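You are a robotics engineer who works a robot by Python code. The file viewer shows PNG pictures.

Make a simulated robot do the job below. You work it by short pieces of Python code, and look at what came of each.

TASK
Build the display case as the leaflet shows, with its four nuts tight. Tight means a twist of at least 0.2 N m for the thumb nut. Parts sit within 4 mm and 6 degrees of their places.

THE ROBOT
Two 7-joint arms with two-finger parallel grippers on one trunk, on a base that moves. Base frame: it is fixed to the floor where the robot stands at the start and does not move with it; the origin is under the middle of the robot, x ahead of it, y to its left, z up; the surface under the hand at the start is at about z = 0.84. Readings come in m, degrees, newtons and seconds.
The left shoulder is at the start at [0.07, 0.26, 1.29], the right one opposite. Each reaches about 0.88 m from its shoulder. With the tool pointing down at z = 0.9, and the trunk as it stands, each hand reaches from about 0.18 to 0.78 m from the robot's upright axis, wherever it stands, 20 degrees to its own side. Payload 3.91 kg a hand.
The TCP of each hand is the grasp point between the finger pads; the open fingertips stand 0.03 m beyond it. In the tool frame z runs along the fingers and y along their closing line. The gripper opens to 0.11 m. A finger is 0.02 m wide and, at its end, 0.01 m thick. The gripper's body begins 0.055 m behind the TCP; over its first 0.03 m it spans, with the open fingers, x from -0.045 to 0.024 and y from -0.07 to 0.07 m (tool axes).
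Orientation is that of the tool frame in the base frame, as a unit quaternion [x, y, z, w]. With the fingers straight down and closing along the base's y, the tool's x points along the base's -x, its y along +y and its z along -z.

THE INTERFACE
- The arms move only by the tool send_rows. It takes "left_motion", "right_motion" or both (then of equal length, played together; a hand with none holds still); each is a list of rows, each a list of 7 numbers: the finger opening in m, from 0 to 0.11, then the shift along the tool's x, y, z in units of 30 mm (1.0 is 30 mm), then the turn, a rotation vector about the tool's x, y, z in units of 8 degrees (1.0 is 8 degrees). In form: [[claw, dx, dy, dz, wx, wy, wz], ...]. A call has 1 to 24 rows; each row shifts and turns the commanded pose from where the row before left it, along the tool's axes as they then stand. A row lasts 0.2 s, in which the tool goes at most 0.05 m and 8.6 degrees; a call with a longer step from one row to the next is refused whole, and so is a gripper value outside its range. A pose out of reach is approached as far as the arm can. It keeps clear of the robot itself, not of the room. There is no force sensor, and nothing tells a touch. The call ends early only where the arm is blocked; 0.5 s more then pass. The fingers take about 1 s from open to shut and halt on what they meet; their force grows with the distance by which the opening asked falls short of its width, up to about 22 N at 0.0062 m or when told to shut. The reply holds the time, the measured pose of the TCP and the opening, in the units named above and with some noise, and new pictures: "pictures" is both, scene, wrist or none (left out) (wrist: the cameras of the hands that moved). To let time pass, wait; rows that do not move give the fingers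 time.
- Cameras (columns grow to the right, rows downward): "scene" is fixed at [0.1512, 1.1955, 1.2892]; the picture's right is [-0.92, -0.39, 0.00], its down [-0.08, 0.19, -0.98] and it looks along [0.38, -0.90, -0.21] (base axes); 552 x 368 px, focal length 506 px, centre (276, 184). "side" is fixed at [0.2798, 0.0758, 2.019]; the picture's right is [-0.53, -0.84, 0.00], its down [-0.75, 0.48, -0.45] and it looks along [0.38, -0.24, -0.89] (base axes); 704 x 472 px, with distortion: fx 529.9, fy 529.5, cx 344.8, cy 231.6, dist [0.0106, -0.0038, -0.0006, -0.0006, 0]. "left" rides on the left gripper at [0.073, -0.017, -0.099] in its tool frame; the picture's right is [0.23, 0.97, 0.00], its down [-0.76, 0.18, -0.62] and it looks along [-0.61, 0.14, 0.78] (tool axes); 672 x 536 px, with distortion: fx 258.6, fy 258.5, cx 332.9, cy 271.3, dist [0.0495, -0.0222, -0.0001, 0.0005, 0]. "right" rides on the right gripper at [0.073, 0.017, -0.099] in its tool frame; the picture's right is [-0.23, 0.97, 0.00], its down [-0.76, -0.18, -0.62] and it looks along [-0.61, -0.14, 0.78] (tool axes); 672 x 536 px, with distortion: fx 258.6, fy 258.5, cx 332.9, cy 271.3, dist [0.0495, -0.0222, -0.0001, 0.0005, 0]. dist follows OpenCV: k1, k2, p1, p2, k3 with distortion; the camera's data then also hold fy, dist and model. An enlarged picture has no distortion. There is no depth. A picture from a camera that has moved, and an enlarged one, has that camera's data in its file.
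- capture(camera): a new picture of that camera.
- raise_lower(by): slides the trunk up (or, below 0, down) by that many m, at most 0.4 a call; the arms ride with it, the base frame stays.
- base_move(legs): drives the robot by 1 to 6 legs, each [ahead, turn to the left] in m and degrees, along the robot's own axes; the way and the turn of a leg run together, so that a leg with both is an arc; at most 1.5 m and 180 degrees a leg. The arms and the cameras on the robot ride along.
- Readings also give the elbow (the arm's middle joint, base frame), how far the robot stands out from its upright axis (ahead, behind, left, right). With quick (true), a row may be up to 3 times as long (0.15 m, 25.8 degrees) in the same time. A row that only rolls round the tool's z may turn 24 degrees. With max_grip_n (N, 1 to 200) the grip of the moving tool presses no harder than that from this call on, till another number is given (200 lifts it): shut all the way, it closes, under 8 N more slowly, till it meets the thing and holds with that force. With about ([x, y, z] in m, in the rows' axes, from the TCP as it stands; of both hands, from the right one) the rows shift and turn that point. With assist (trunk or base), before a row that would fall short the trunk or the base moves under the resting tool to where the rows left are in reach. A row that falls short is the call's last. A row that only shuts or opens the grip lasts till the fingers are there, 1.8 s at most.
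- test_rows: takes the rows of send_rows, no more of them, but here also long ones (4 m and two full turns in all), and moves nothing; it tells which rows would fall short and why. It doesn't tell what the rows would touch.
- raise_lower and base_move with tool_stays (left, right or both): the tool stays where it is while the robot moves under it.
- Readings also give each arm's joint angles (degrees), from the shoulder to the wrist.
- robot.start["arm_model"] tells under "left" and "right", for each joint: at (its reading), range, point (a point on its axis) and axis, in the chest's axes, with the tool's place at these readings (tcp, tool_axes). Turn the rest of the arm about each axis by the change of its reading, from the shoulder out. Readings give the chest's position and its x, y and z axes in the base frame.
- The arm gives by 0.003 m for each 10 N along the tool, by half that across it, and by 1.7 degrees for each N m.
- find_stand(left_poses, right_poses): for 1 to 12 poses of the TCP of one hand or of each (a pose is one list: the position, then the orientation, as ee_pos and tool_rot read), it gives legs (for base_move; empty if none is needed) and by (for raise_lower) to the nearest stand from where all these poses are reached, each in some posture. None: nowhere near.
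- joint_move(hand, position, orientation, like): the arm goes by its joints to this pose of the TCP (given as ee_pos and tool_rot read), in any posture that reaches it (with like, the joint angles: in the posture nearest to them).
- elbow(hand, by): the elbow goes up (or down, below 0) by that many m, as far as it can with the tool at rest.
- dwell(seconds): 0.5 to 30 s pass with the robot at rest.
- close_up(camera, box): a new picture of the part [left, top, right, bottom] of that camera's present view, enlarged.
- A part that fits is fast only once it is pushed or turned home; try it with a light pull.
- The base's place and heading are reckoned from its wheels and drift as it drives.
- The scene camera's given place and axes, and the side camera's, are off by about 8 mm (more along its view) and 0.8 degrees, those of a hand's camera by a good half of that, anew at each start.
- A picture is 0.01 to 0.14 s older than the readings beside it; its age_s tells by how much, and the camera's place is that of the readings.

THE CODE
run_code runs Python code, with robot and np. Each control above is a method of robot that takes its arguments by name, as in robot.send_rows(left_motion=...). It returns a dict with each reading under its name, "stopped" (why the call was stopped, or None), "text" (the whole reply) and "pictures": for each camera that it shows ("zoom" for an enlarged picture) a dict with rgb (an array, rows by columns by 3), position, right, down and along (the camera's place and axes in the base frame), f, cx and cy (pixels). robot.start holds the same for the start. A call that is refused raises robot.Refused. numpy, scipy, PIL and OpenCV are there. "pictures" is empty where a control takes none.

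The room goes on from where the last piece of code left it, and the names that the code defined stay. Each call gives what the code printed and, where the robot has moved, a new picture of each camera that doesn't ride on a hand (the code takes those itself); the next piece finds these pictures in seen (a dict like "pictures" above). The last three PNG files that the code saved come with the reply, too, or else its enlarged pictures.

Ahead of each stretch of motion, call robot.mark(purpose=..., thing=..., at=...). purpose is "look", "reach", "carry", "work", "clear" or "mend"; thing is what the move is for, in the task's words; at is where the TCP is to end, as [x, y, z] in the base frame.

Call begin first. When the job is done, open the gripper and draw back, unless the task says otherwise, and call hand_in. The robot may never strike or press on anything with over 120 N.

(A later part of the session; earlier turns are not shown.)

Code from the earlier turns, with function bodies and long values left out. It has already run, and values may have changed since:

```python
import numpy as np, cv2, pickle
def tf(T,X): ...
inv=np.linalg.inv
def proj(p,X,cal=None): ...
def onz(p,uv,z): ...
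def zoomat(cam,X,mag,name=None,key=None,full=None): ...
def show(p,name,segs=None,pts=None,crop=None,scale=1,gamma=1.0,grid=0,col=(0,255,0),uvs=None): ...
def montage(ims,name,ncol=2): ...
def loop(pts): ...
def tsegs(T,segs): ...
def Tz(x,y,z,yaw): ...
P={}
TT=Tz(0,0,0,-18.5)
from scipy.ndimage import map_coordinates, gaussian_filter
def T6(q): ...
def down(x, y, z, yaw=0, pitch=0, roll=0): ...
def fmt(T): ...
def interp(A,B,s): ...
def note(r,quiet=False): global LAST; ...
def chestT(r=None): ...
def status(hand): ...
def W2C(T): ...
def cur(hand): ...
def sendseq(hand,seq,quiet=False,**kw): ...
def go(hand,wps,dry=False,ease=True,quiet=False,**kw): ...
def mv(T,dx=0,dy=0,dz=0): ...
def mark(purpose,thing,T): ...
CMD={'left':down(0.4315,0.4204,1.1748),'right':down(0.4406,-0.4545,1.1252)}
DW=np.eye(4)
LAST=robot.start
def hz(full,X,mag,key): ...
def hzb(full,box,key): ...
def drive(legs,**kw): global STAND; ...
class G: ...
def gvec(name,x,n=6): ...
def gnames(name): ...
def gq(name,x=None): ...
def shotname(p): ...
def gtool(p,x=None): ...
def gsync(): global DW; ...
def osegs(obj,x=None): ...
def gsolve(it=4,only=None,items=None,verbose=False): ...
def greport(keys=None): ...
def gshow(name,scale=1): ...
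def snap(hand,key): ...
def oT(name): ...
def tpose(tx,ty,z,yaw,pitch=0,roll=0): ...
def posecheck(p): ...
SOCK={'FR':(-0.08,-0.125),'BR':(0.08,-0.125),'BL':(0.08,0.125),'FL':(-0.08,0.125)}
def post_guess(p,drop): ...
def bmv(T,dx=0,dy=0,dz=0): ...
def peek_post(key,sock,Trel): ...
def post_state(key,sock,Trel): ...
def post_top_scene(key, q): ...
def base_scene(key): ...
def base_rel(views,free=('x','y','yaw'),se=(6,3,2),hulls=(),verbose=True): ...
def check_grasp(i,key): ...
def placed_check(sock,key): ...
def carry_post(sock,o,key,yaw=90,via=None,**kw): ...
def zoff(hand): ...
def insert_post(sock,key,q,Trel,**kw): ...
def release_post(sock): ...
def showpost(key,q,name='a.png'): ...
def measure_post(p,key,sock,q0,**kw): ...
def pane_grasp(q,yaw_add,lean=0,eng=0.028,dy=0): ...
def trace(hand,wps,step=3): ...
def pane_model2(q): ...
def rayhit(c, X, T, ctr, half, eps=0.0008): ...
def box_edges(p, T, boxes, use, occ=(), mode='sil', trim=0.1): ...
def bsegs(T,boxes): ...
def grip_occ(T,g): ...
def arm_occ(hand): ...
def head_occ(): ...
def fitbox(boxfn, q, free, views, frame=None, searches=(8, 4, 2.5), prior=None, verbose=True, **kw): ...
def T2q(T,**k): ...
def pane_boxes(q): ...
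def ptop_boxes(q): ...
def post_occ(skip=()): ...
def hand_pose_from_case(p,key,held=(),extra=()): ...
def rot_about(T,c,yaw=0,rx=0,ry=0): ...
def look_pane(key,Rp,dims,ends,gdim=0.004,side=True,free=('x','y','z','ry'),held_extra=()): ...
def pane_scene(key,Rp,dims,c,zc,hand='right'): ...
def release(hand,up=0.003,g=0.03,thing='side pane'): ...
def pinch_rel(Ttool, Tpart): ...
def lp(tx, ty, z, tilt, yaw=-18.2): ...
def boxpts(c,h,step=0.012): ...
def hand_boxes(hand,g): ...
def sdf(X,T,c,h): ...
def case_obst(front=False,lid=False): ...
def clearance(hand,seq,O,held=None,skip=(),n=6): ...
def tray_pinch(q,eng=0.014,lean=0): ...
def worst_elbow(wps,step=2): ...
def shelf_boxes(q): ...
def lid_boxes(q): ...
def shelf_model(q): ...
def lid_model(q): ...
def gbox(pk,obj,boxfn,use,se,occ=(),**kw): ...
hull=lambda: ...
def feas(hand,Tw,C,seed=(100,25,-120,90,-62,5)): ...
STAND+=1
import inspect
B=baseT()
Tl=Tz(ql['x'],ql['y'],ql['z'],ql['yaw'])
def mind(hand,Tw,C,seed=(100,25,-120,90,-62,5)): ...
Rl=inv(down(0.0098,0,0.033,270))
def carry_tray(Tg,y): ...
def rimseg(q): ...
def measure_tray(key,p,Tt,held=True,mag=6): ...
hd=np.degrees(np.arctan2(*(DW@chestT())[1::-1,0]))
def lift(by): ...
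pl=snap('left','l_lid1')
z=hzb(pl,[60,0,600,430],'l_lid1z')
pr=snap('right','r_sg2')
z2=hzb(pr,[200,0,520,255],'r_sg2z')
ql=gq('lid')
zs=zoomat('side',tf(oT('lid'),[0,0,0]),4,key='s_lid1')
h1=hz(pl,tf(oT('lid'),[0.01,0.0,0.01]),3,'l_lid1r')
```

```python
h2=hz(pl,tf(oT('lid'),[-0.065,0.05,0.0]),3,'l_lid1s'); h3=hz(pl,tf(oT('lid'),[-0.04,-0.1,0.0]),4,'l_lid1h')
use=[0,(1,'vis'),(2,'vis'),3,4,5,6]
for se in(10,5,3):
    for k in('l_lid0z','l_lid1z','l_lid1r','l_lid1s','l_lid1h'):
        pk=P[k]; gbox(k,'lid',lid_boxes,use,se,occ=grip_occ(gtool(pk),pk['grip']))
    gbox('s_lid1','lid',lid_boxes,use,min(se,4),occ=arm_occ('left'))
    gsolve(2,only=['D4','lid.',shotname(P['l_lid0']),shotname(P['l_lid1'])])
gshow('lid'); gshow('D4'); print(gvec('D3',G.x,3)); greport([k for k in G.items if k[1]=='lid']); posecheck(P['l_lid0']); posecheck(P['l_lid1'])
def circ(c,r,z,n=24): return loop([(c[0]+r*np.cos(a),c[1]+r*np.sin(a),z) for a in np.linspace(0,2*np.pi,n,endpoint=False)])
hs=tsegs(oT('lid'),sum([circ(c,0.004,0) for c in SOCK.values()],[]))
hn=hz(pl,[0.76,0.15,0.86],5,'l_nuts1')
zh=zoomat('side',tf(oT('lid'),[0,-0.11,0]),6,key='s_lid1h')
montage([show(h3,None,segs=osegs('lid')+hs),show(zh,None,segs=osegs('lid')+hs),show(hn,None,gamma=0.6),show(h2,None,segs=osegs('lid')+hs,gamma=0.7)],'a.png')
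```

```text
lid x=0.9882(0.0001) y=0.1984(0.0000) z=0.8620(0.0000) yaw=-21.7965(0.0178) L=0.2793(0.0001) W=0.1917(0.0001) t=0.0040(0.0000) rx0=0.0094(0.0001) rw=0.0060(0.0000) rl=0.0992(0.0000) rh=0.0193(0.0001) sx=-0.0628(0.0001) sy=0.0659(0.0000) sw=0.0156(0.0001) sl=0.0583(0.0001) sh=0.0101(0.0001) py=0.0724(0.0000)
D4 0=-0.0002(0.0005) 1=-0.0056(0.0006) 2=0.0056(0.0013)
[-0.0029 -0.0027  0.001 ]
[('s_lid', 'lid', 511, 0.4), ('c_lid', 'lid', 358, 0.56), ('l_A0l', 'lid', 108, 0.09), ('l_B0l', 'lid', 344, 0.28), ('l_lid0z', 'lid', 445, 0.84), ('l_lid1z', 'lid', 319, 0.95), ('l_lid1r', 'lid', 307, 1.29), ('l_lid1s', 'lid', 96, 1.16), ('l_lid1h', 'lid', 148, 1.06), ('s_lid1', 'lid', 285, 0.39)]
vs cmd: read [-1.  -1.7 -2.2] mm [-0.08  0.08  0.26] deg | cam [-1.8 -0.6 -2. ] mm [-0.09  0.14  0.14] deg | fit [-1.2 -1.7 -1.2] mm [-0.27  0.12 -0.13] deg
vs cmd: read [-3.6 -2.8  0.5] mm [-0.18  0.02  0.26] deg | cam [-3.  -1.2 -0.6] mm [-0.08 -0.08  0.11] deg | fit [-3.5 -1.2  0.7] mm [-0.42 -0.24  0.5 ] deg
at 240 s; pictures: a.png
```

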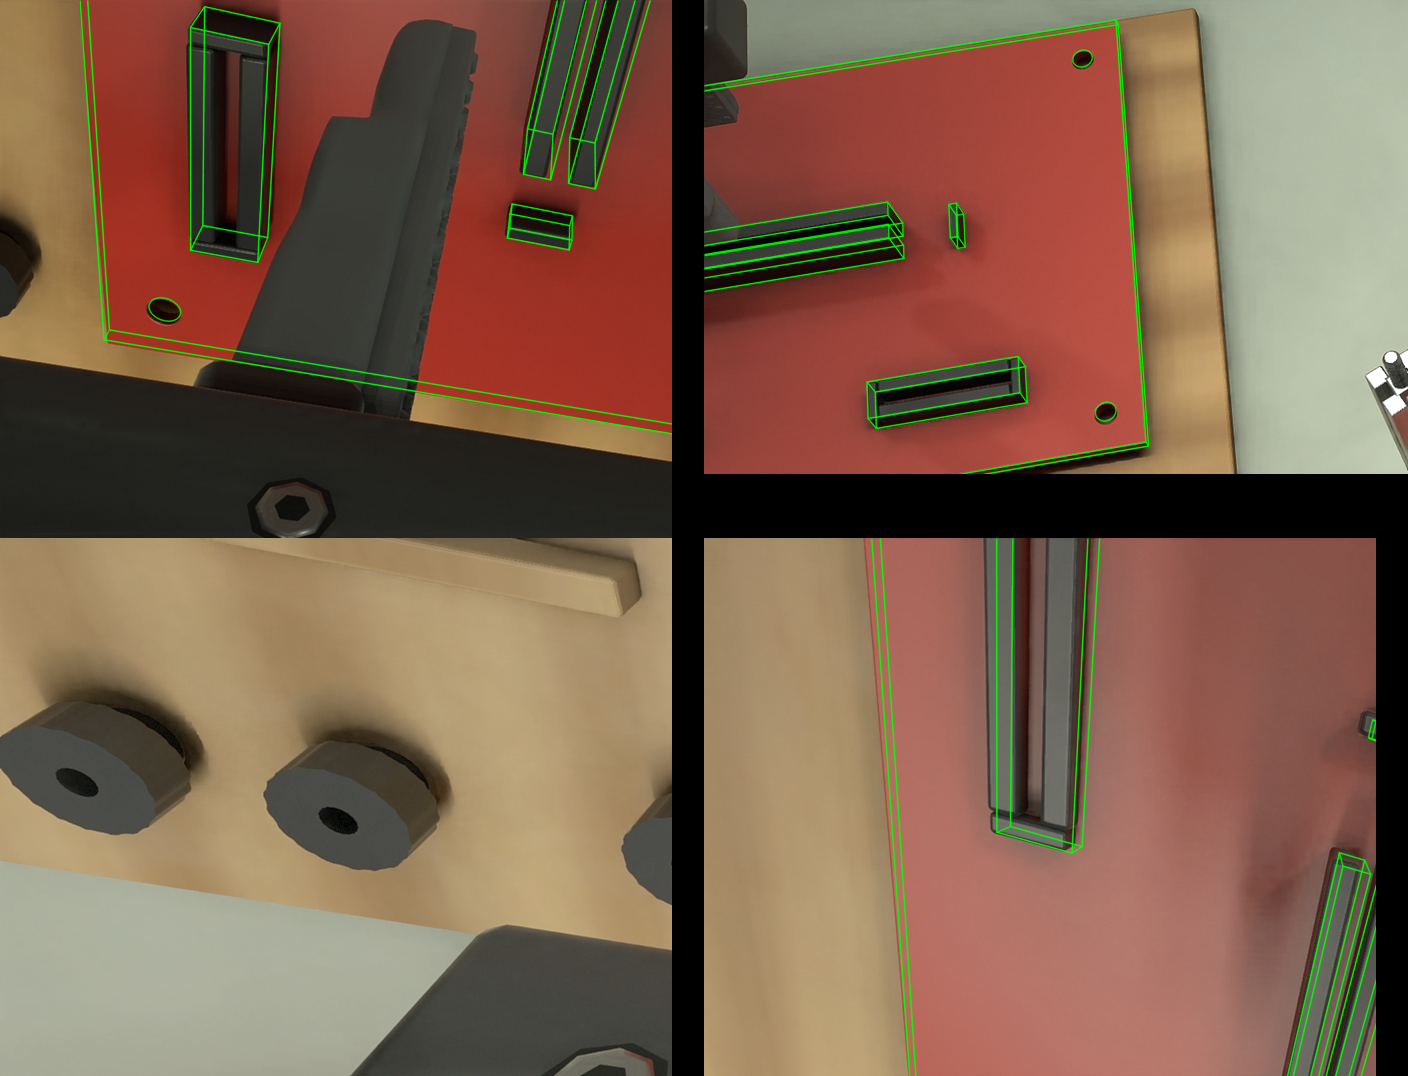

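```python
for k,v in ql.items(): G.x['lid.'+k]=v
gsync()
use=[0,1,2,3,4,5,6]
keys=('l_lid0z','l_lid1z','l_lid1r','l_lid1s','l_lid1h')
def lidb(q):
    Bx=lid_boxes(q); return Bx
for se in(16,12,8,5,3):
    for k in keys:
        pk=P[k]; gbox(k,'lid',lid_boxes,use,se if k not in('l_lid0z','l_lid1z') else max(3,se*0.6),occ=grip_occ(gtool(pk),pk['grip']))
    gsolve(3,only=['D4',shotname(P['l_lid0']),shotname(P['l_lid1'])])
    gshow('D4'); greport([(k,'lid') for k in keys])
posecheck(P['l_lid0']); posecheck(P['l_lid1'])
hs=tsegs(oT('lid'),sum([circ(c,0.004,0) for c in SOCK.values()],[]))
montage([show(P[k],None,segs=osegs('lid')+hs,gamma=0.7) for k in('l_lid0z','l_lid1r','l_lid1s','l_lid1h')],'a.png')
```

```text
D4 0=-0.0009(0.0005) 1=-0.0035(0.0006) 2=-0.0003(0.0012)
[('l_lid0z', 'lid', 381, 0.77), ('l_lid1z', 'lid', 327, 1.02), ('l_lid1r', 'lid', 329, 1.6), ('l_lid1s', 'lid', 211, 2.08), ('l_lid1h', 'lid', 185, 1.67)]
D4 0=-0.0015(0.0005) 1=-0.0033(0.0006) 2=-0.0021(0.0012)
[('l_lid0z', 'lid', 381, 0.65), ('l_lid1z', 'lid', 334, 0.72), ('l_lid1r', 'lid', 342, 1.31), ('l_lid1s', 'lid', 220, 1.32), ('l_lid1h', 'lid', 194, 1.7)]
D4 0=-0.0016(0.0005) 1=-0.0033(0.0006) 2=-0.0031(0.0012)
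[('l_lid0z', 'lid', 386, 0.57), ('l_lid1z', 'lid', 332, 0.63), ('l_lid1r', 'lid', 363, 1.24), ('l_lid1s', 'lid', 243, 1.77), ('l_lid1h', 'lid', 199, 1.55)]
D4 0=-0.0020(0.0005) 1=-0.0031(0.0006) 2=-0.0039(0.0012)
[('l_lid0z', 'lid', 404, 0.58), ('l_lid1z', 'lid', 323, 0.54), ('l_lid1r', 'lid', 376, 1.16), ('l_lid1s', 'lid', 248, 1.34), ('l_lid1h', 'lid', 205, 1.37)]
D4 0=-0.0021(0.0005) 1=-0.0030(0.0006) 2=-0.0043(0.0012)
[('l_lid0z', 'lid', 404, 0.61), ('l_lid1z', 'lid', 327, 0.49), ('l_lid1r', 'lid', 378, 1.0), ('l_lid1s', 'lid', 234, 0.81), ('l_lid1h', 'lid', 203, 1.36)]
vs cmd: read [-1.  -1.7 -2.2] mm [-0.08  0.08  0.26] deg | cam [-1.8 -0.6 -2. ] mm [-0.09  0.14  0.14] deg | fit [-2.  -1.  -1.4] mm [-0.17  0.22  0.26] deg
vs cmd: read [-3.7 -2.8  0.5] mm [-0.18  0.02  0.26] deg | cam [-3.  -1.2 -0.6] mm [-0.08 -0.08  0.11] deg | fit [-2.8 -1.9  0.3] mm [0.03 0.2  0.1 ] deg
at 240 s; pictures: a.png
```

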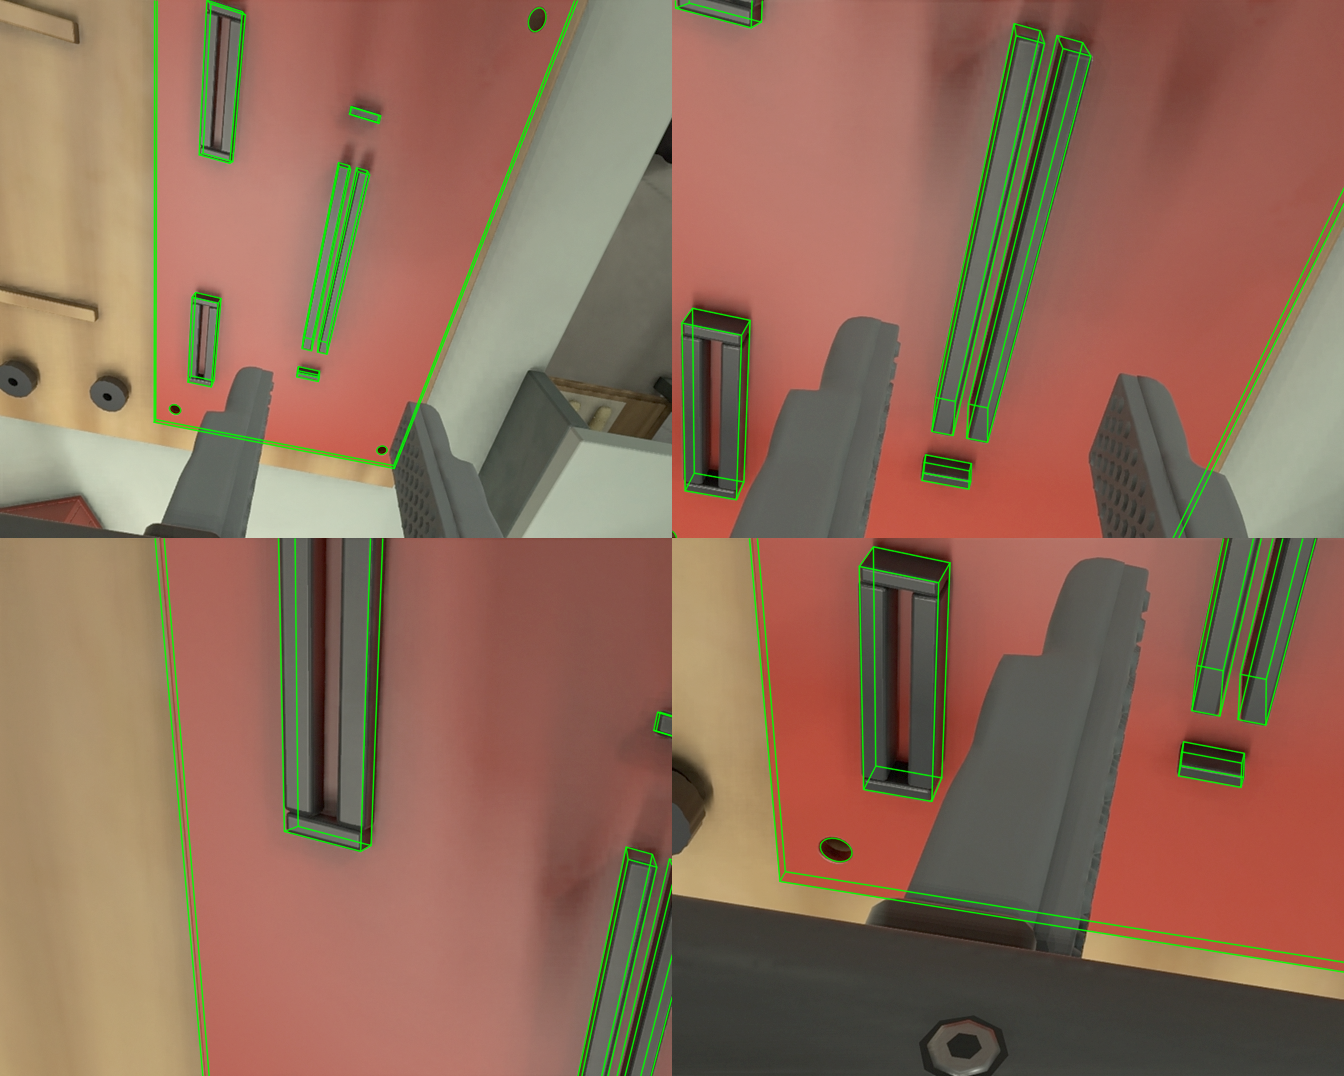

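```python
for se in(3,2.5):
    for k in keys:
        pk=P[k]; gbox(k,'lid',lid_boxes,use,se,occ=grip_occ(gtool(pk),pk['grip']))
    gsolve(3,only=['D4','lid.',shotname(P['l_lid0']),shotname(P['l_lid1'])])
gshow('lid'); gshow('D4'); greport([k for k in G.items if k[1]=='lid'])
ql=gq('lid'); Tl=oT('lid'); Rl=inv(down(ql['rx0'],0,0.0335,270)); Tg=Tl@inv(Rl); print(fmt(Tg)); print(fmt(cur('left')),fmt(gtool(pl)))
wps=[dict(T=mv(Tg,dz=0.03),v=0.016,b=0.01,g=0.04),dict(T=Tg,v=0.009)]
go('left',wps,dry=True)
mark('reach','lid',Tg); go('left',wps)
p=snap('left','l_lid2'); z=hzb(p,[100,0,580,383],'l_lid2z'); z2=hz(p,tf(Tl,[0.01,0.0,0.01]),3,'l_lid2r')
for se in(10,6,3):
    for k in('l_lid2z','l_lid2r'): gbox(k,'lid',lid_boxes,use,se,occ=grip_occ(gtool(p),p['grip']))
    gsolve(2,only=[shotname(p)])
posecheck(p); print('tool in lid',fmt(inv(oT('lid'))@gtool(p)))
montage([show(z,None,segs=osegs('lid')),show(z2,None,segs=osegs('lid'))],'a.png')
```

```text
lid x=0.9874(0.0001) y=0.1986(0.0000) z=0.8619(0.0000) yaw=-21.8161(0.0177) L=0.2794(0.0001) W=0.1897(0.0001) t=0.0040(0.0000) rx0=0.0102(0.0001) rw=0.0063(0.0000) rl=0.0992(0.0000) rh=0.0195(0.0001) sx=-0.0618(0.0001) sy=0.0660(0.0000) sw=0.0159(0.0000) sl=0.0581(0.0000) sh=0.0100(0.0001) py=0.0725(0.0000)
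D4 0=-0.0021(0.0005) 1=-0.0032(0.0006) 2=-0.0039(0.0013)
[('s_lid', 'lid', 511, 0.27), ('c_lid', 'lid', 358, 0.37), ('l_A0l', 'lid', 108, 0.13), ('l_B0l', 'lid', 344, 0.34), ('l_lid0z', 'lid', 396, 0.36), ('l_lid1z', 'lid', 333, 0.32), ('l_lid1r', 'lid', 364, 0.52), ('l_lid1s', 'lid', 209, 0.7), ('l_lid1h', 'lid', 205, 0.51), ('s_lid1', 'lid', 285, 0.61)]
[0.9969 0.1949 0.8954] ypr [-111.82   -0.     -0.  ]
[0.9991 0.1949 0.968 ] ypr [-112.09   -0.01    0.02] [0.9962 0.193  0.9682] ypr [-111.97   -0.03    0.15]
sim: rows 7 worst 0.0 end q [  85.   30. -126.   37.  -61.   27.   22.] min elbow ty 0.485
t=241.3 left at [0.9955 0.1934 0.895 ] ypr [-111.82    0.09    0.06] | off cmd mm [-1.4 -1.5 -0.4] deg [-0.06  0.09 -0.01] grip 0.0402
   q [85.0, 31.1, -124.5, 39.0, -61.2, 25.0, 22.1] elbow(t) [0.654 0.489 1.243] chest z 1.2903
vs cmd: read [-1.4 -1.5 -0.4] mm [-0.06  0.1  -0.01] deg | cam [-2.9 -0.8 -0.8] mm [-0.01  0.02 -0.18] deg | fit [-3.2 -0.8 -0.6] mm [ 0.04  0.18 -0.17] deg
tool in lid [ 0.0075 -0.0019  0.0329] ypr [-90.17   0.03   0.18]
at 241 s; pictures: scene, side, a.png
```

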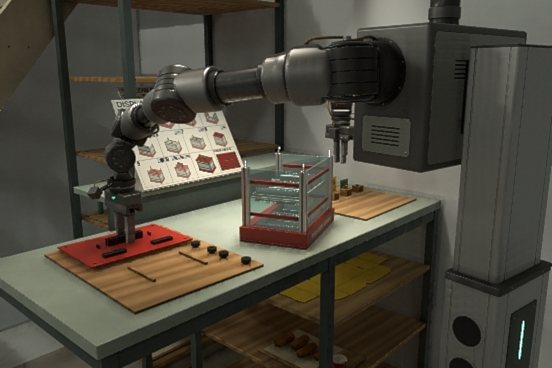

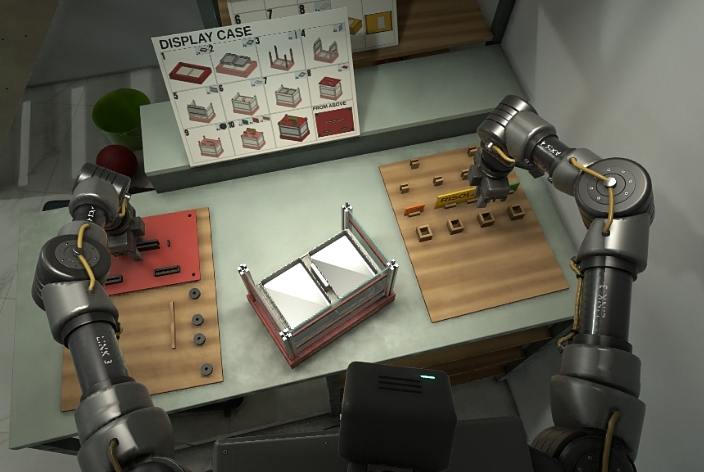

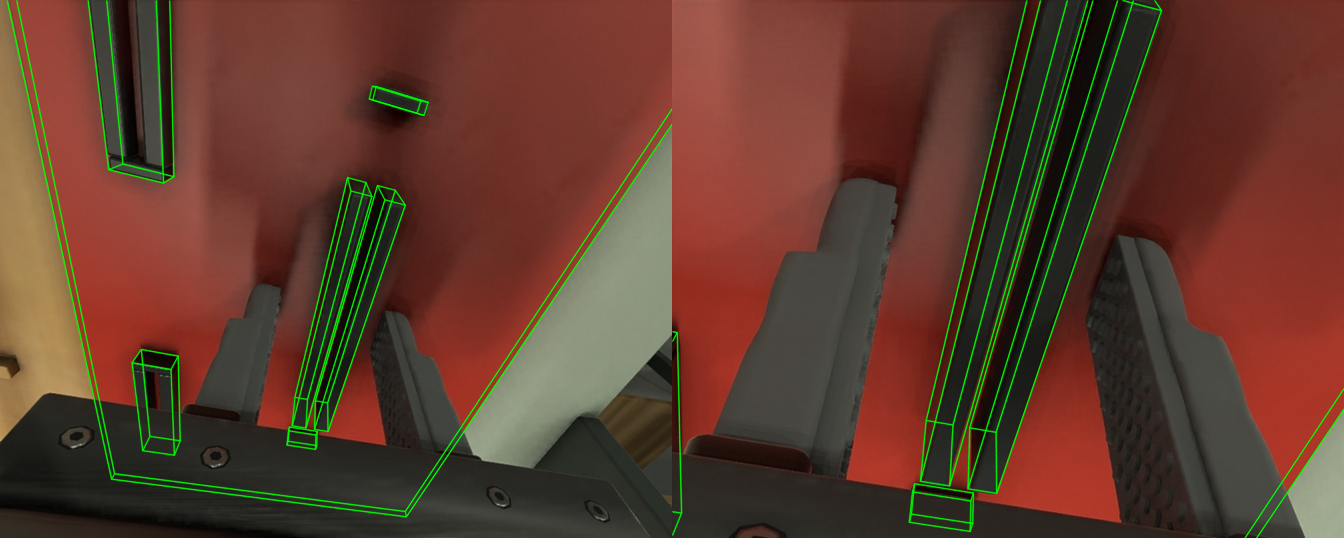

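```python
Tc=cur('left').copy(); Tc[:3,3]+=Tl[:3,:3]@[0.002,0.0012,0]
sendseq('left',[(W2C(Tc),0.036),(W2C(Tc),0.0)])
p=snap('left','l_lid3'); z=hzb(p,[100,0,580,383],'l_lid3z'); z2=hz(p,tf(Tl,[0.01,0.0,0.01]),3,'l_lid3r')
LQ={k:float(v) for k,v in ql.items()}
def lid_in_hand(p,keys,T0):
    occ=grip_occ(gtool(p),p['grip']); q=T2q(T0,**{k:v for k,v in LQ.items() if k not in('x','y','z','yaw')})
    q,_=fitbox(lid_boxes,q,['x','y','z','yaw','rx','ry'],[(k,use,occ) for k in keys],searches=(10,6,3,2.5),prior={'rx':1,'ry':1})
    R=inv(gtool(p))@T6(q); print('tool in lid',fmt(inv(R))); return R,q
Rl2,q=lid_in_hand(p,['l_lid3z','l_lid3r'],Tl)
T0=cur('left'); Thov=B@Tz(0,0,0.192,0)@inv(Rl2)
wps=[dict(T=mv(T0,dz=0.05),v=0.02,b=0.03),dict(T=tpose(0.78,0.43,1.13,258),v=0.04,b=0.07),dict(T=mv(Thov,dz=0.03),v=0.035,b=0.015),dict(T=Thov,v=0.009)]
seq=go('left',wps,dry='test')
O=case_obst(front=True); O['leaflet']=(TT,(1.16,0.2,1.1),(0.05,0.25,0.16))
clearance('left',seq,O,held=(Rl2,lid_boxes(LQ),0.016))
trace('left',wps)
```

```text
t=242.0 left at [0.9965 0.1942 0.8953] ypr [-111.73    0.09    0.06] | off cmd mm [-2.7 -1.1 -0.1] deg [-0.06  0.09  0.09] grip 0.0167
   q [84.7, 30.4, -125.2, 37.3, -61.1, 26.2, 21.7] elbow(t) [0.65  0.485 1.241] chest z 1.2903
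{'x': 0.9877, 'y': 0.1984, 'z': 0.8618, 'yaw': -21.8401, 'rx': 0.0315, 'ry': -0.1076}
   [('l_lid3z', 302, 0.36), ('l_lid3r', 134, 1.09)]
tool in lid [ 0.0103 -0.0002  0.0326] ypr [-89.87   0.14   0.16]
sim: rows 22 worst 0.0 end q [ 110.    9. -102.  102.  -77.   18.  123.] min elbow ty 0.344
every row is in reach
closest: [('held0', 'studFR', 8, 21), ('held0', 'studBR', 8, 21), ('held0', 'studBL', 8, 21), ('held0', 'studFL', 8, 21), ('held0', 'table', 24, 0), ('held3', 'table', 28, 0)]
0 [0.886 0.502 0.907] [-112.   -0.   -0.] [  86.   30. -126.   38.  -62.   27.   21.] [0.653 0.487 1.25 ] 0.0
3 [0.862 0.486 0.986] [-109.   -0.   -0.] [  97.   39. -118.   58.  -72.   17.   30.] [0.636 0.536 1.311] 0.0
6 [0.806 0.447 1.083] [-104.    0.    0.] [ 109.   45. -113.   83.  -82.   14.   50.] [0.606 0.574 1.372] 0.0
9 [0.759 0.37  1.132] [-99.   0.   0.] [ 117.   41. -113.   99.  -82.   19.   74.] [0.604 0.552 1.416] 0.0
12 [0.724 0.272 1.135] [-95.   0.   0.] [ 115.   31. -107.  105.  -81.   19.   96.] [0.629 0.491 1.424] 0.0
15 [0.69  0.174 1.138] [-91.   0.   0.] [ 113.   19. -102.  105.  -79.   20.  114.] [0.644 0.409 1.43 ] 0.0
18 [0.668 0.112 1.136] [-88.   0.   0.] [ 112.   10. -100.  102.  -79.   20.  122.] [0.644 0.35  1.429] 0.0
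21 [0.667 0.108 1.11 ] [-88.   0.   0.] [ 110.    9. -101.  102.  -78.   17.  123.] [0.65  0.345 1.412] 0.0
at 242 s; pictures: scene, side, 670_zoom.png, 671_zoom.png
```

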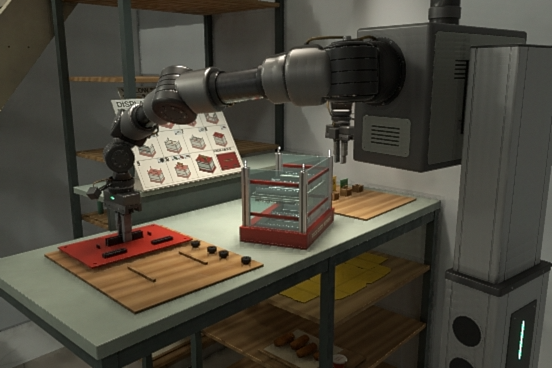

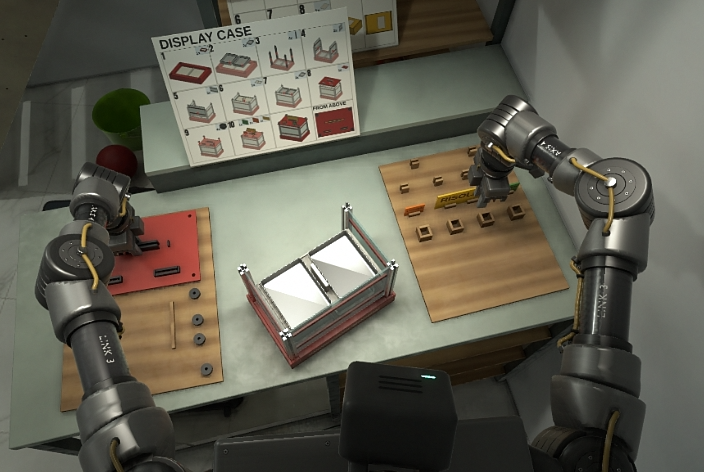

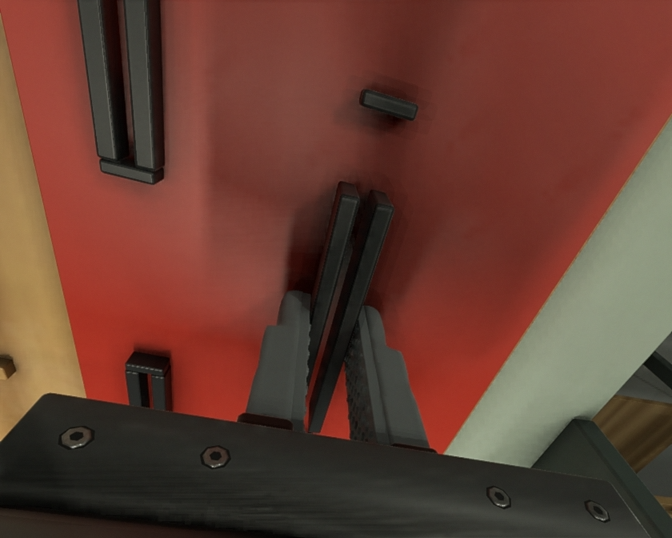

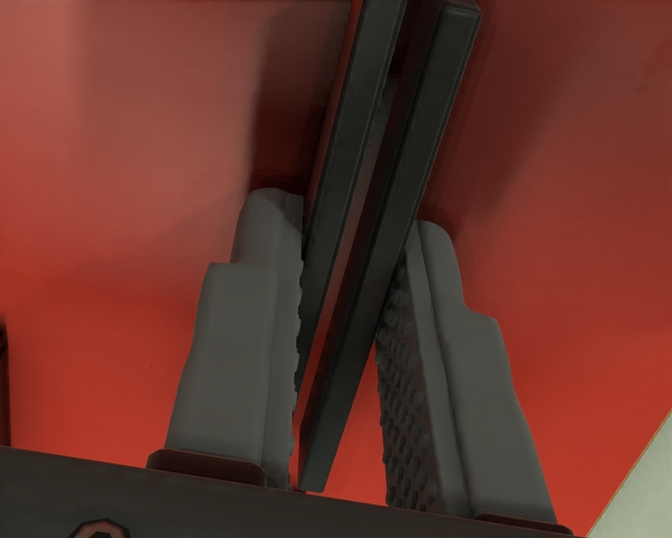

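```python
ims=[]; STUD={}
for k,(x,y) in SOCK.items():
    X=tf(B,[x,y,0.17]); a=zoomat('side',X,12,key='s_st'+k); b=zoomat('scene',X,12,key='c_st'+k)
    occ=post_occ(skip=(k,))+arm_occ('left')+head_occ()
    q,_=fitbox(ptop_boxes,dict(x=x,y=y,z=0.16,yaw=0,rx=0,ry=0),['x','y','z'],[('s_st'+k,[(0,'vis'),(1,'vis'),(2,'vis'),(3,'vis')],occ),('c_st'+k,[0,1,2,3],occ)],frame=B,searches=(8,5,3),prior={'z':0.0003})
    STUD[k]=np.array([q['x'],q['y']])
    sg=tsegs(B,circ(STUD[k],0.0025,0.18)+circ(STUD[k],0.0025,0.16))+bsegs(B@T6(q),ptop_boxes({})[:4])
    ims+= [show(a,None,segs=sg,crop=(220,110,484,360),scale=1.3),show(b,None,segs=sg,crop=(150,40,414,290),scale=1.3)]
montage(ims,'a.png',ncol=4)
```

```text
{'x': -0.0796, 'y': -0.1255, 'z': 0.1587}
   [('s_stFR', 215, 0.95), ('c_stFR', 79, 1.72)]
{'x': 0.0798, 'y': -0.1249, 'z': 0.1601}
   [('s_stBR', 237, 0.83), ('c_stBR', 115, 0.8)]
{'x': 0.0795, 'y': 0.125, 'z': 0.1603}
   [('s_stBL', 235, 0.81), ('c_stBL', 99, 0.42)]
{'x': -0.0802, 'y': 0.125, 'z': 0.16}
   [('s_stFL', 205, 0.98), ('c_stFL', 121, 0.64)]
at 242 s; pictures: a.png
```

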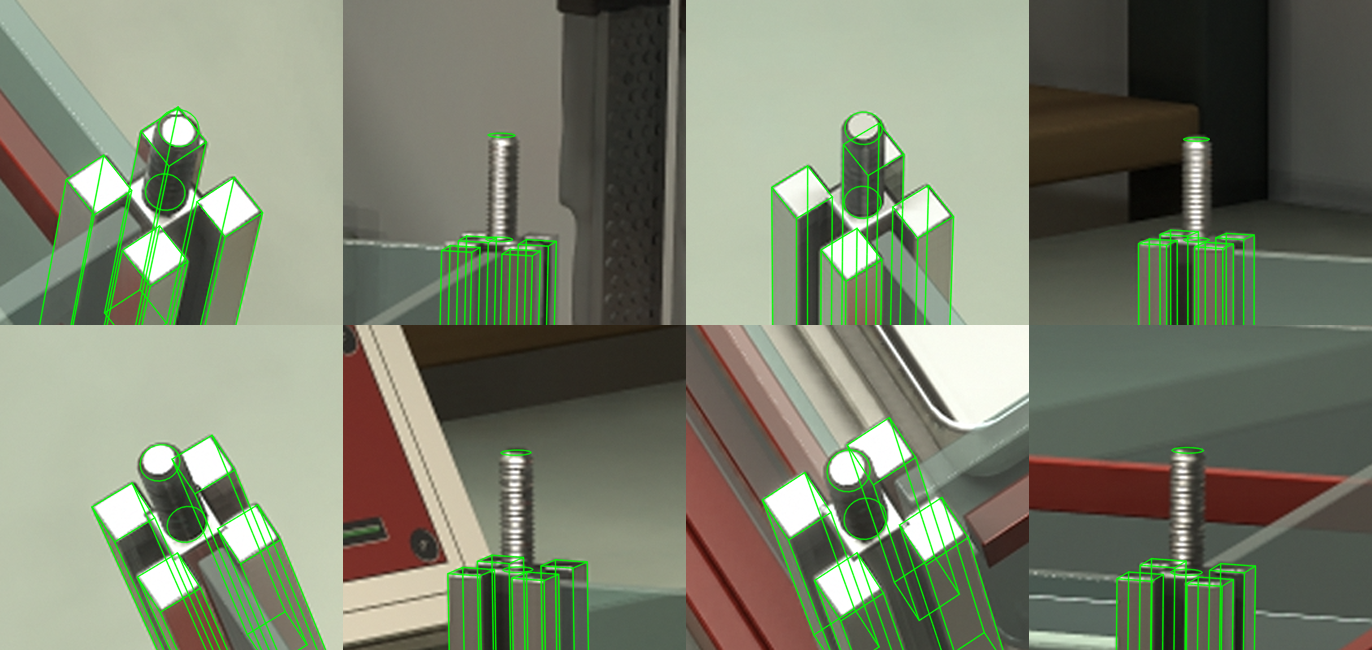

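```python
STUD['FR']=np.array([-0.080,-0.125])
wps=[dict(T=mv(T0,dz=0.05),v=0.02,b=0.03),dict(T=tpose(0.78,0.43,1.125,258),v=0.04,b=0.07),dict(T=mv(Thov,dz=0.026),v=0.035,b=0.013),dict(T=Thov,v=0.008)]
mark('carry','lid',B@Tz(0,0,0.164,0)@inv(Rl2))
go('left',wps)
def lid_measure(key,R):
    p=snap('left','l_'+key); hzb(p,[100,0,580,383],'l_'+key+'z'); hz(p,tf(gtool(p)@R,[0.01,0.0,0.01]),3,'l_'+key+'r')
    R2,qw=lid_in_hand(p,['l_'+key+'z','l_'+key+'r'],gtool(p)@R)
    q=T2q(inv(B)@gtool(p)@R2,**{k:v for k,v in LQ.items() if k not in('x','y','z','yaw')}); print('by hand',{k:round(float(q[k]),4) for k in('x','y','z','yaw','rx','ry')})
    c=tf(B,[0,0,q['z']]); zoomat('side',c,3,key='s_'+key); zoomat('scene',c,4,key='c_'+key)
    occ=arm_occ('left')+head_occ(); ks=[]
    for k,(x,y) in SOCK.items(): zoomat('side',tf(B,[x,y,q['z']]),8,key='s_'+key+k); ks.append('s_'+key+k)
    q2,_=fitbox(lid_boxes,q,['x','y','z','yaw','rx','ry'],[('s_'+key,use,occ),('c_'+key,use,occ)]+[(k,[0],occ) for k in ks],frame=B,searches=(8,5,3),prior={'rx':0.5,'ry':0.5})
    return R2,q,q2
def lid_show(key,q2):
    Tq=B@T6(q2); hs=tsegs(Tq,sum([circ(c,0.004,0) for c in SOCK.values()],[])); sg=bsegs(Tq,lid_boxes(q2))
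    ims=[show(P['s_'+key],None,segs=sg+hs),show(P['c_'+key],None,segs=sg,scale=1.27)]
    row=[show(P['s_'+key+k],None,segs=hs+sg[:12],crop=(264,118,440,354),scale=2) for k in SOCK]
    ims+=[np.hstack(row[:2]),np.hstack(row[2:])]
    montage(ims,'a.png')
Rl3,qh,q2=lid_measure('lid4',Rl2); lid_show('lid4',q2)
```

```text
t=247.4 left at [ 0.6653 -0.1119  1.109 ] ypr [-87.95   0.32   0.17] | off cmd mm [-1.1 -2.7 -1. ] deg [-0.18  0.   -0.11] grip 0.0167
   q [114.5, 7.7, -109.4, 103.2, -68.5, 20.0, 125.6] elbow(t) [0.642 0.337 1.441] chest z 1.2918
{'x': 0.6552, 'y': -0.1129, 'z': 1.0757, 'yaw': 1.909, 'rx': -0.2506, 'ry': 0.0232}
   [('l_lid4z', 295, 0.28), ('l_lid4r', 127, 0.55)]
tool in lid [ 0.0105 -0.0001  0.0328] ypr [-89.85   0.07   0.2 ]
by hand {'x': -0.0011, 'y': -0.0035, 'z': 0.1903, 'yaw': -0.1174, 'rx': -0.2506, 'ry': 0.0232}
{'x': -0.0004, 'y': -0.0029, 'z': 0.1907, 'yaw': -0.1188, 'rx': -0.4378, 'ry': 0.192}
   [('s_lid4', 244, 0.37), ('c_lid4', 171, 0.41), ('s_lid4FR', 57, 0.29), ('s_lid4BR', 23, 0.39), ('s_lid4BL', 24, 1.27), ('s_lid4FL', 47, 1.14)]
at 247 s; pictures: scene, side, a.png
```

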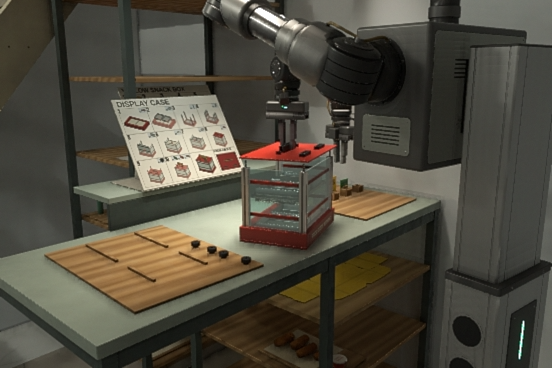

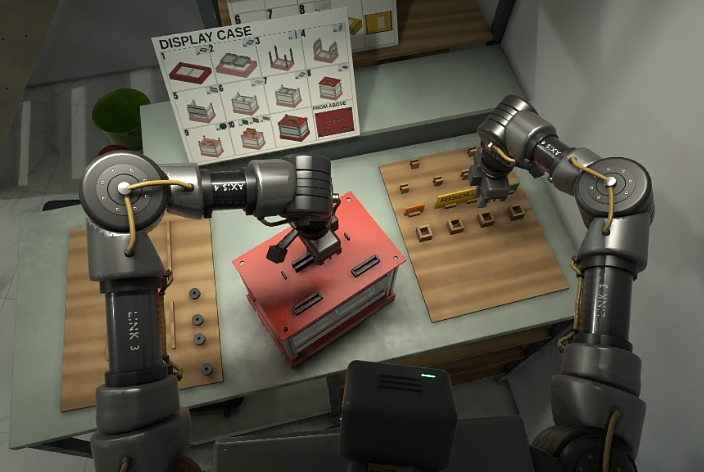

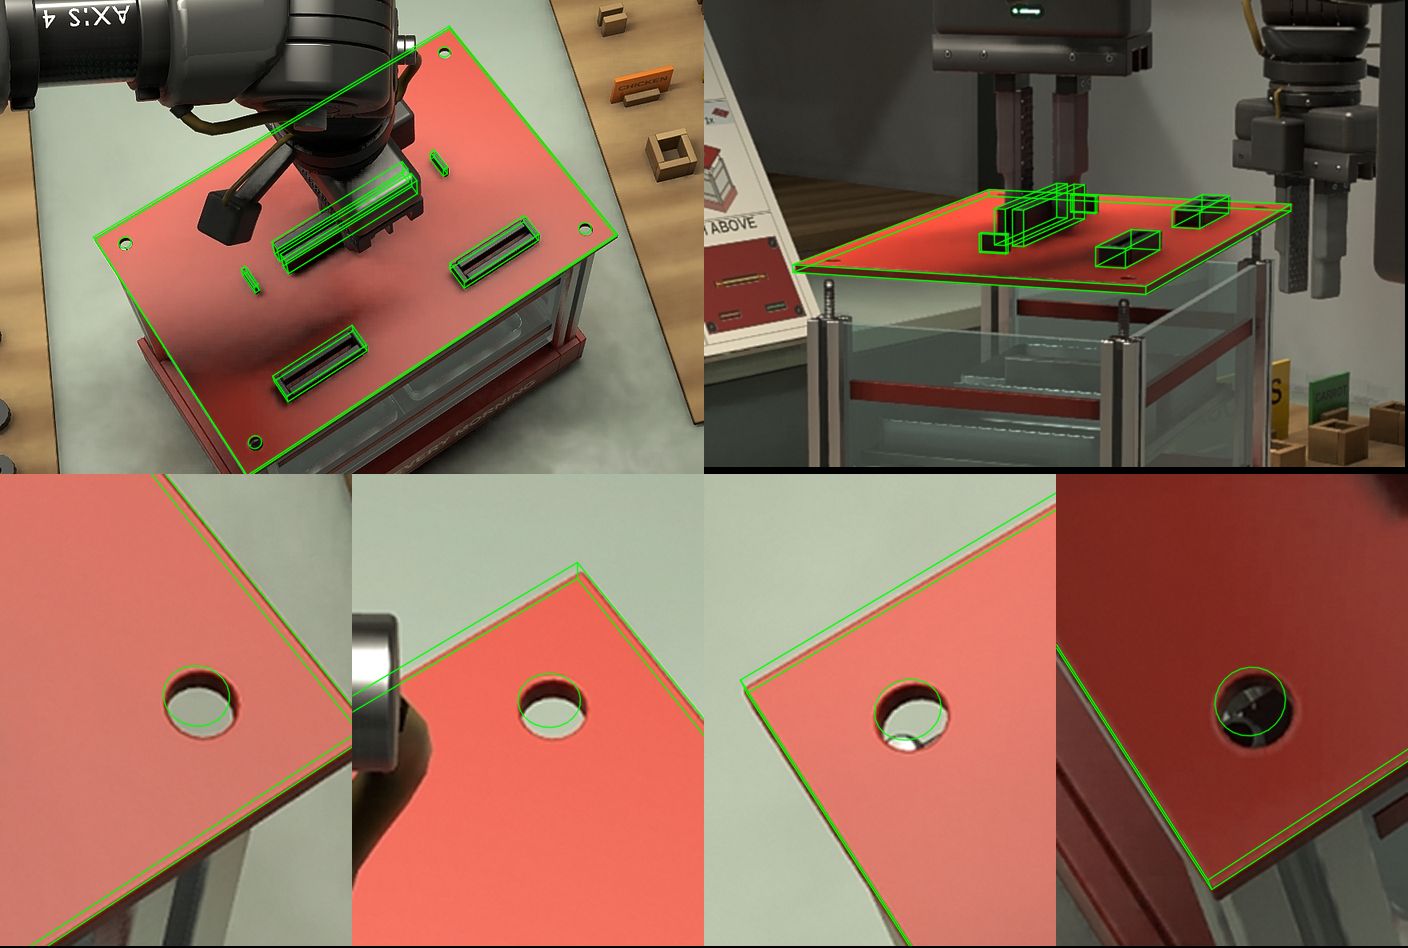

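```python
def hole_center(p,uv0,rad):
    im=np.asarray(p['rgb']).astype(float); u,v=uv0; R=int(rad*2.0)
    sub=im[int(v)-R:int(v)+R,int(u)-R:int(u)+R]
    yy,xx=np.mgrid[:2*R,:2*R]; rr=np.hypot(xx-R,yy-R); bg=np.median(sub[(rr>1.7*rad)&(rr<2*rad)],0)
    d=np.linalg.norm(sub-bg,axis=2)/np.linalg.norm(bg)
    m=(gaussian_filter(d,0.7)>0.22)&(rr<1.75*rad)
    m=cv2.morphologyEx(m.astype(np.uint8),cv2.MORPH_CLOSE,np.ones((5,5),np.uint8))
    cs,_=cv2.findContours(m,cv2.RETR_EXTERNAL,cv2.CHAIN_APPROX_NONE); c=max(cs,key=cv2.contourArea)
    (cx,cy),(a,b),ang=cv2.fitEllipse(cv2.convexHull(c) if len(cv2.convexHull(c))>8 else c)
    return np.array([cx+int(u)-R,cy+int(v)-R]),(a,b)
def lid_holes(key,q):
    out={}
    for k,(x,y) in SOCK.items():
        pz=P['s_'+key+k]; X=tf(B@T6(q),[x,y,0]); uv=proj(pz,X)[0]; rad=np.linalg.norm(proj(pz,X+np.array([-0.53,-0.84,0])*0.0045)[0]-uv)
        c,ab=hole_center(pz,uv,rad); H=tf(inv(B),onz(pz,c,X[2])[0]); out[k]=H[:2]-STUD[k]
        print(k,'hole-stud mm',(out[k]*1e3).round(2),'dia',round(max(ab)/rad*4.5,1))
    A=[];b=[]
    for k,(x,y) in SOCK.items(): A+=[[1,0,-y],[0,1,x]]; b+=list(out[k])
    s=np.linalg.lstsq(np.array(A),np.array(b),rcond=None)[0]; print('offset mm',(s[:2]*1e3).round(2),'yaw',np.degrees(s[2]).round(2)); return s
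qz,_=fitbox(lid_boxes,dict(q2,x=-0.0012,y=-0.003),['z','rx','ry'],[('c_lid4',use,arm_occ('left'))],frame=B,searches=(4,3),prior={'rx':0.3,'ry':0.3})
s=lid_holes('lid4',dict(qh,z=0.1905))
```

```text
{'z': 0.1906, 'rx': -0.3918, 'ry': -0.0104}
   [('c_lid4', 175, 0.28)]
FR hole-stud mm [-1.68 -2.83] dia 9.3
BR hole-stud mm [-1.57 -2.92] dia 9.0
BL hole-stud mm [-0.99 -2.96] dia 9.3
FL hole-stud mm [-1.3  -2.55] dia 9.5
offset mm [-1.38 -2.82] yaw -0.1
at 247 s; pictures: none, as the robot has not moved
```

```python
Tc=bmv(cur('left'),0.0008,0.0016,-0.003)
sendseq('left',[(W2C(interp(cur('left'),Tc,0.6)),0.0),(W2C(Tc),0.0)])
Rl3,qh,q2=lid_measure('lid5',Rl3)
qz,_=fitbox(lid_boxes,qh,['z','rx','ry'],[('c_lid5',use,arm_occ('left'))],frame=B,searches=(4,3),prior={'rx':0.3,'ry':0.3})
s=lid_holes('lid5',dict(qh,z=qz['z'])); lid_show('lid5',dict(qz,x=s[0],y=s[1],yaw=np.degrees(s[2])))
```

```text
t=248.3 left at [ 0.6652 -0.1107  1.106 ] ypr [-87.95   0.32   0.17] | off cmd mm [-2.  -3.1 -1. ] deg [-0.18  0.   -0.11] grip 0.0167
   q [114.2, 8.0, -109.6, 103.5, -68.4, 19.6, 125.5] elbow(t) [0.644 0.339 1.437] chest z 1.2918
{'x': 0.6555, 'y': -0.1102, 'z': 1.0733, 'yaw': 1.9066, 'rx': -0.228, 'ry': -0.0034}
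   [('l_lid5z', 297, 0.28), ('l_lid5r', 126, 0.54)]
tool in lid [ 0.0105 -0.0001  0.0328] ypr [-89.85   0.07   0.2 ]
by hand {'x': -0.0007, 'y': -0.0008, 'z': 0.188, 'yaw': -0.1198, 'rx': -0.228, 'ry': -0.0034}
{'x': 0.0006, 'y': -0.0013, 'z': 0.1881, 'yaw': -0.0871, 'rx': -0.4414, 'ry': 0.2153}
   [('s_lid5', 245, 0.49), ('c_lid5', 170, 0.49), ('s_lid5FR', 56, 0.32), ('s_lid5BR', 26, 0.17), ('s_lid5BL', 25, 1.46), ('s_lid5FL', 48, 0.74)]
{'z': 0.1881, 'rx': -0.3874, 'ry': -0.0242}
   [('c_lid5', 175, 0.26)]
FR hole-stud mm [-0.69 -1.28] dia 9.3
BR hole-stud mm [-0.62 -1.38] dia 9.0
BL hole-stud mm [-0.16 -1.38] dia 9.3
FL hole-stud mm [-0.35 -1.12] dia 9.1
offset mm [-0.46 -1.29] yaw -0.08
at 248 s; pictures: scene, side, a.png
```

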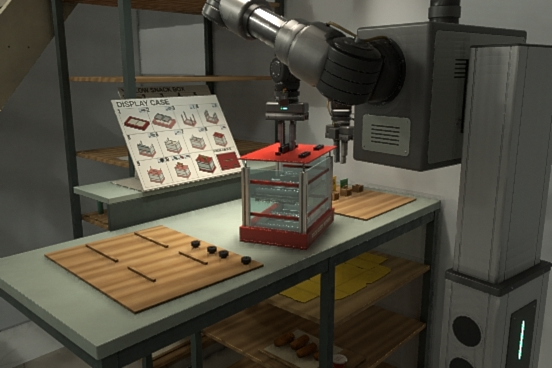

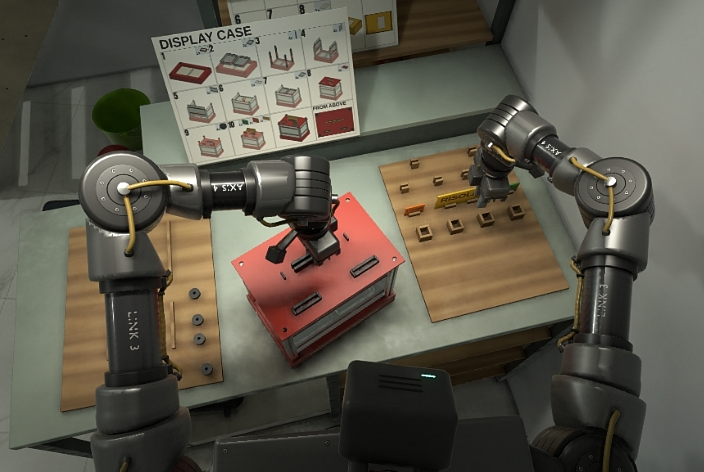

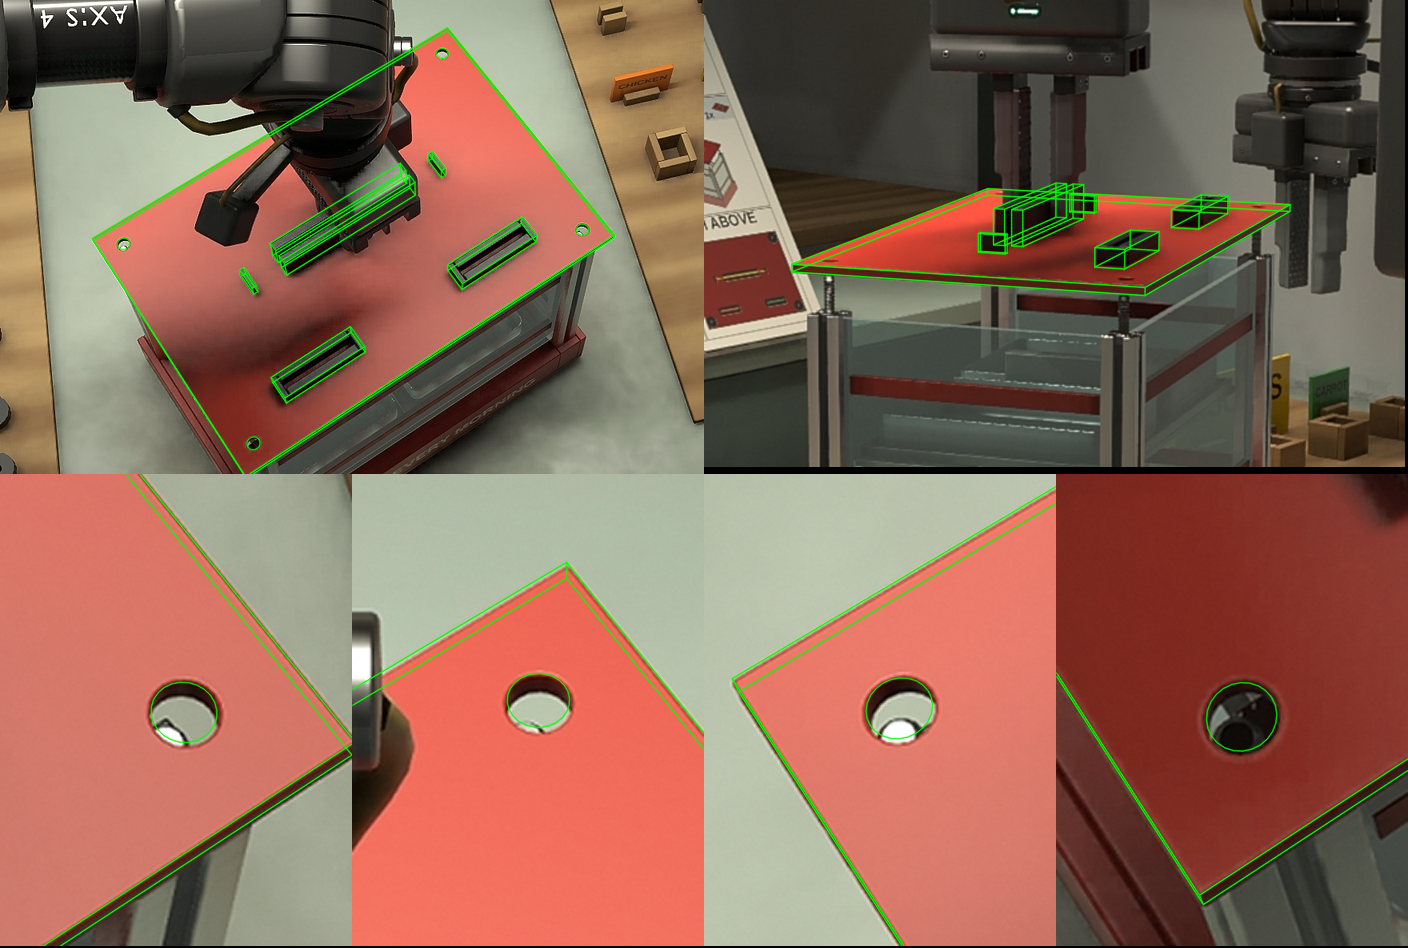

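```python
Tc=bmv(cur('left'),0.00045,0.0012,-0.001)
sendseq('left',[(W2C(Tc),0.0)]+[(W2C(mv(Tc,dz=-d)),0.0) for d in(0.0015,0.004,0.007,0.010)])
Rl3,qh,q2=lid_measure('lid6',Rl3)
qz,_=fitbox(lid_boxes,qh,['z','rx','ry'],[('c_lid6',use,arm_occ('left'))],frame=B,searches=(4,3),prior={'rx':0.3,'ry':0.3})
lid_show('lid6',dict(qz,x=0,y=0,yaw=0))
```

```text
t=249.8 left at [ 0.6672 -0.1083  1.0962] ypr [-87.95   0.4    0.25] | off cmd mm [-0.4 -1.9  0.2] deg [-0.26  0.08 -0.11] grip 0.0167
   q [113.1, 8.1, -110.0, 103.6, -68.1, 18.3, 125.4] elbow(t) [0.641 0.339 1.428] chest z 1.2918
{'x': 0.6571, 'y': -0.1088, 'z': 1.0627, 'yaw': 1.8958, 'rx': -0.209, 'ry': 0.0489}
   [('l_lid6z', 296, 0.3), ('l_lid6r', 127, 0.57)]
tool in lid [ 0.0105 -0.0001  0.0328] ypr [-89.86   0.07   0.21]
by hand {'x': 0.001, 'y': 0.0005, 'z': 0.1774, 'yaw': -0.1305, 'rx': -0.209, 'ry': 0.0489}
{'x': 0.0012, 'y': 0.0005, 'z': 0.1776, 'yaw': 0.2253, 'rx': -0.5102, 'ry': -0.061}
   [('s_lid6', 236, 0.76), ('c_lid6', 171, 0.61), ('s_lid6FR', 58, 0.31), ('s_lid6BR', 23, 0.14), ('s_lid6BL', 25, 0.26), ('s_lid6FL', 50, 1.38)]
{'z': 0.1773, 'rx': -0.4059, 'ry': -0.1421}
   [('c_lid6', 178, 0.48)]
at 250 s; pictures: scene, side, a.png
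```

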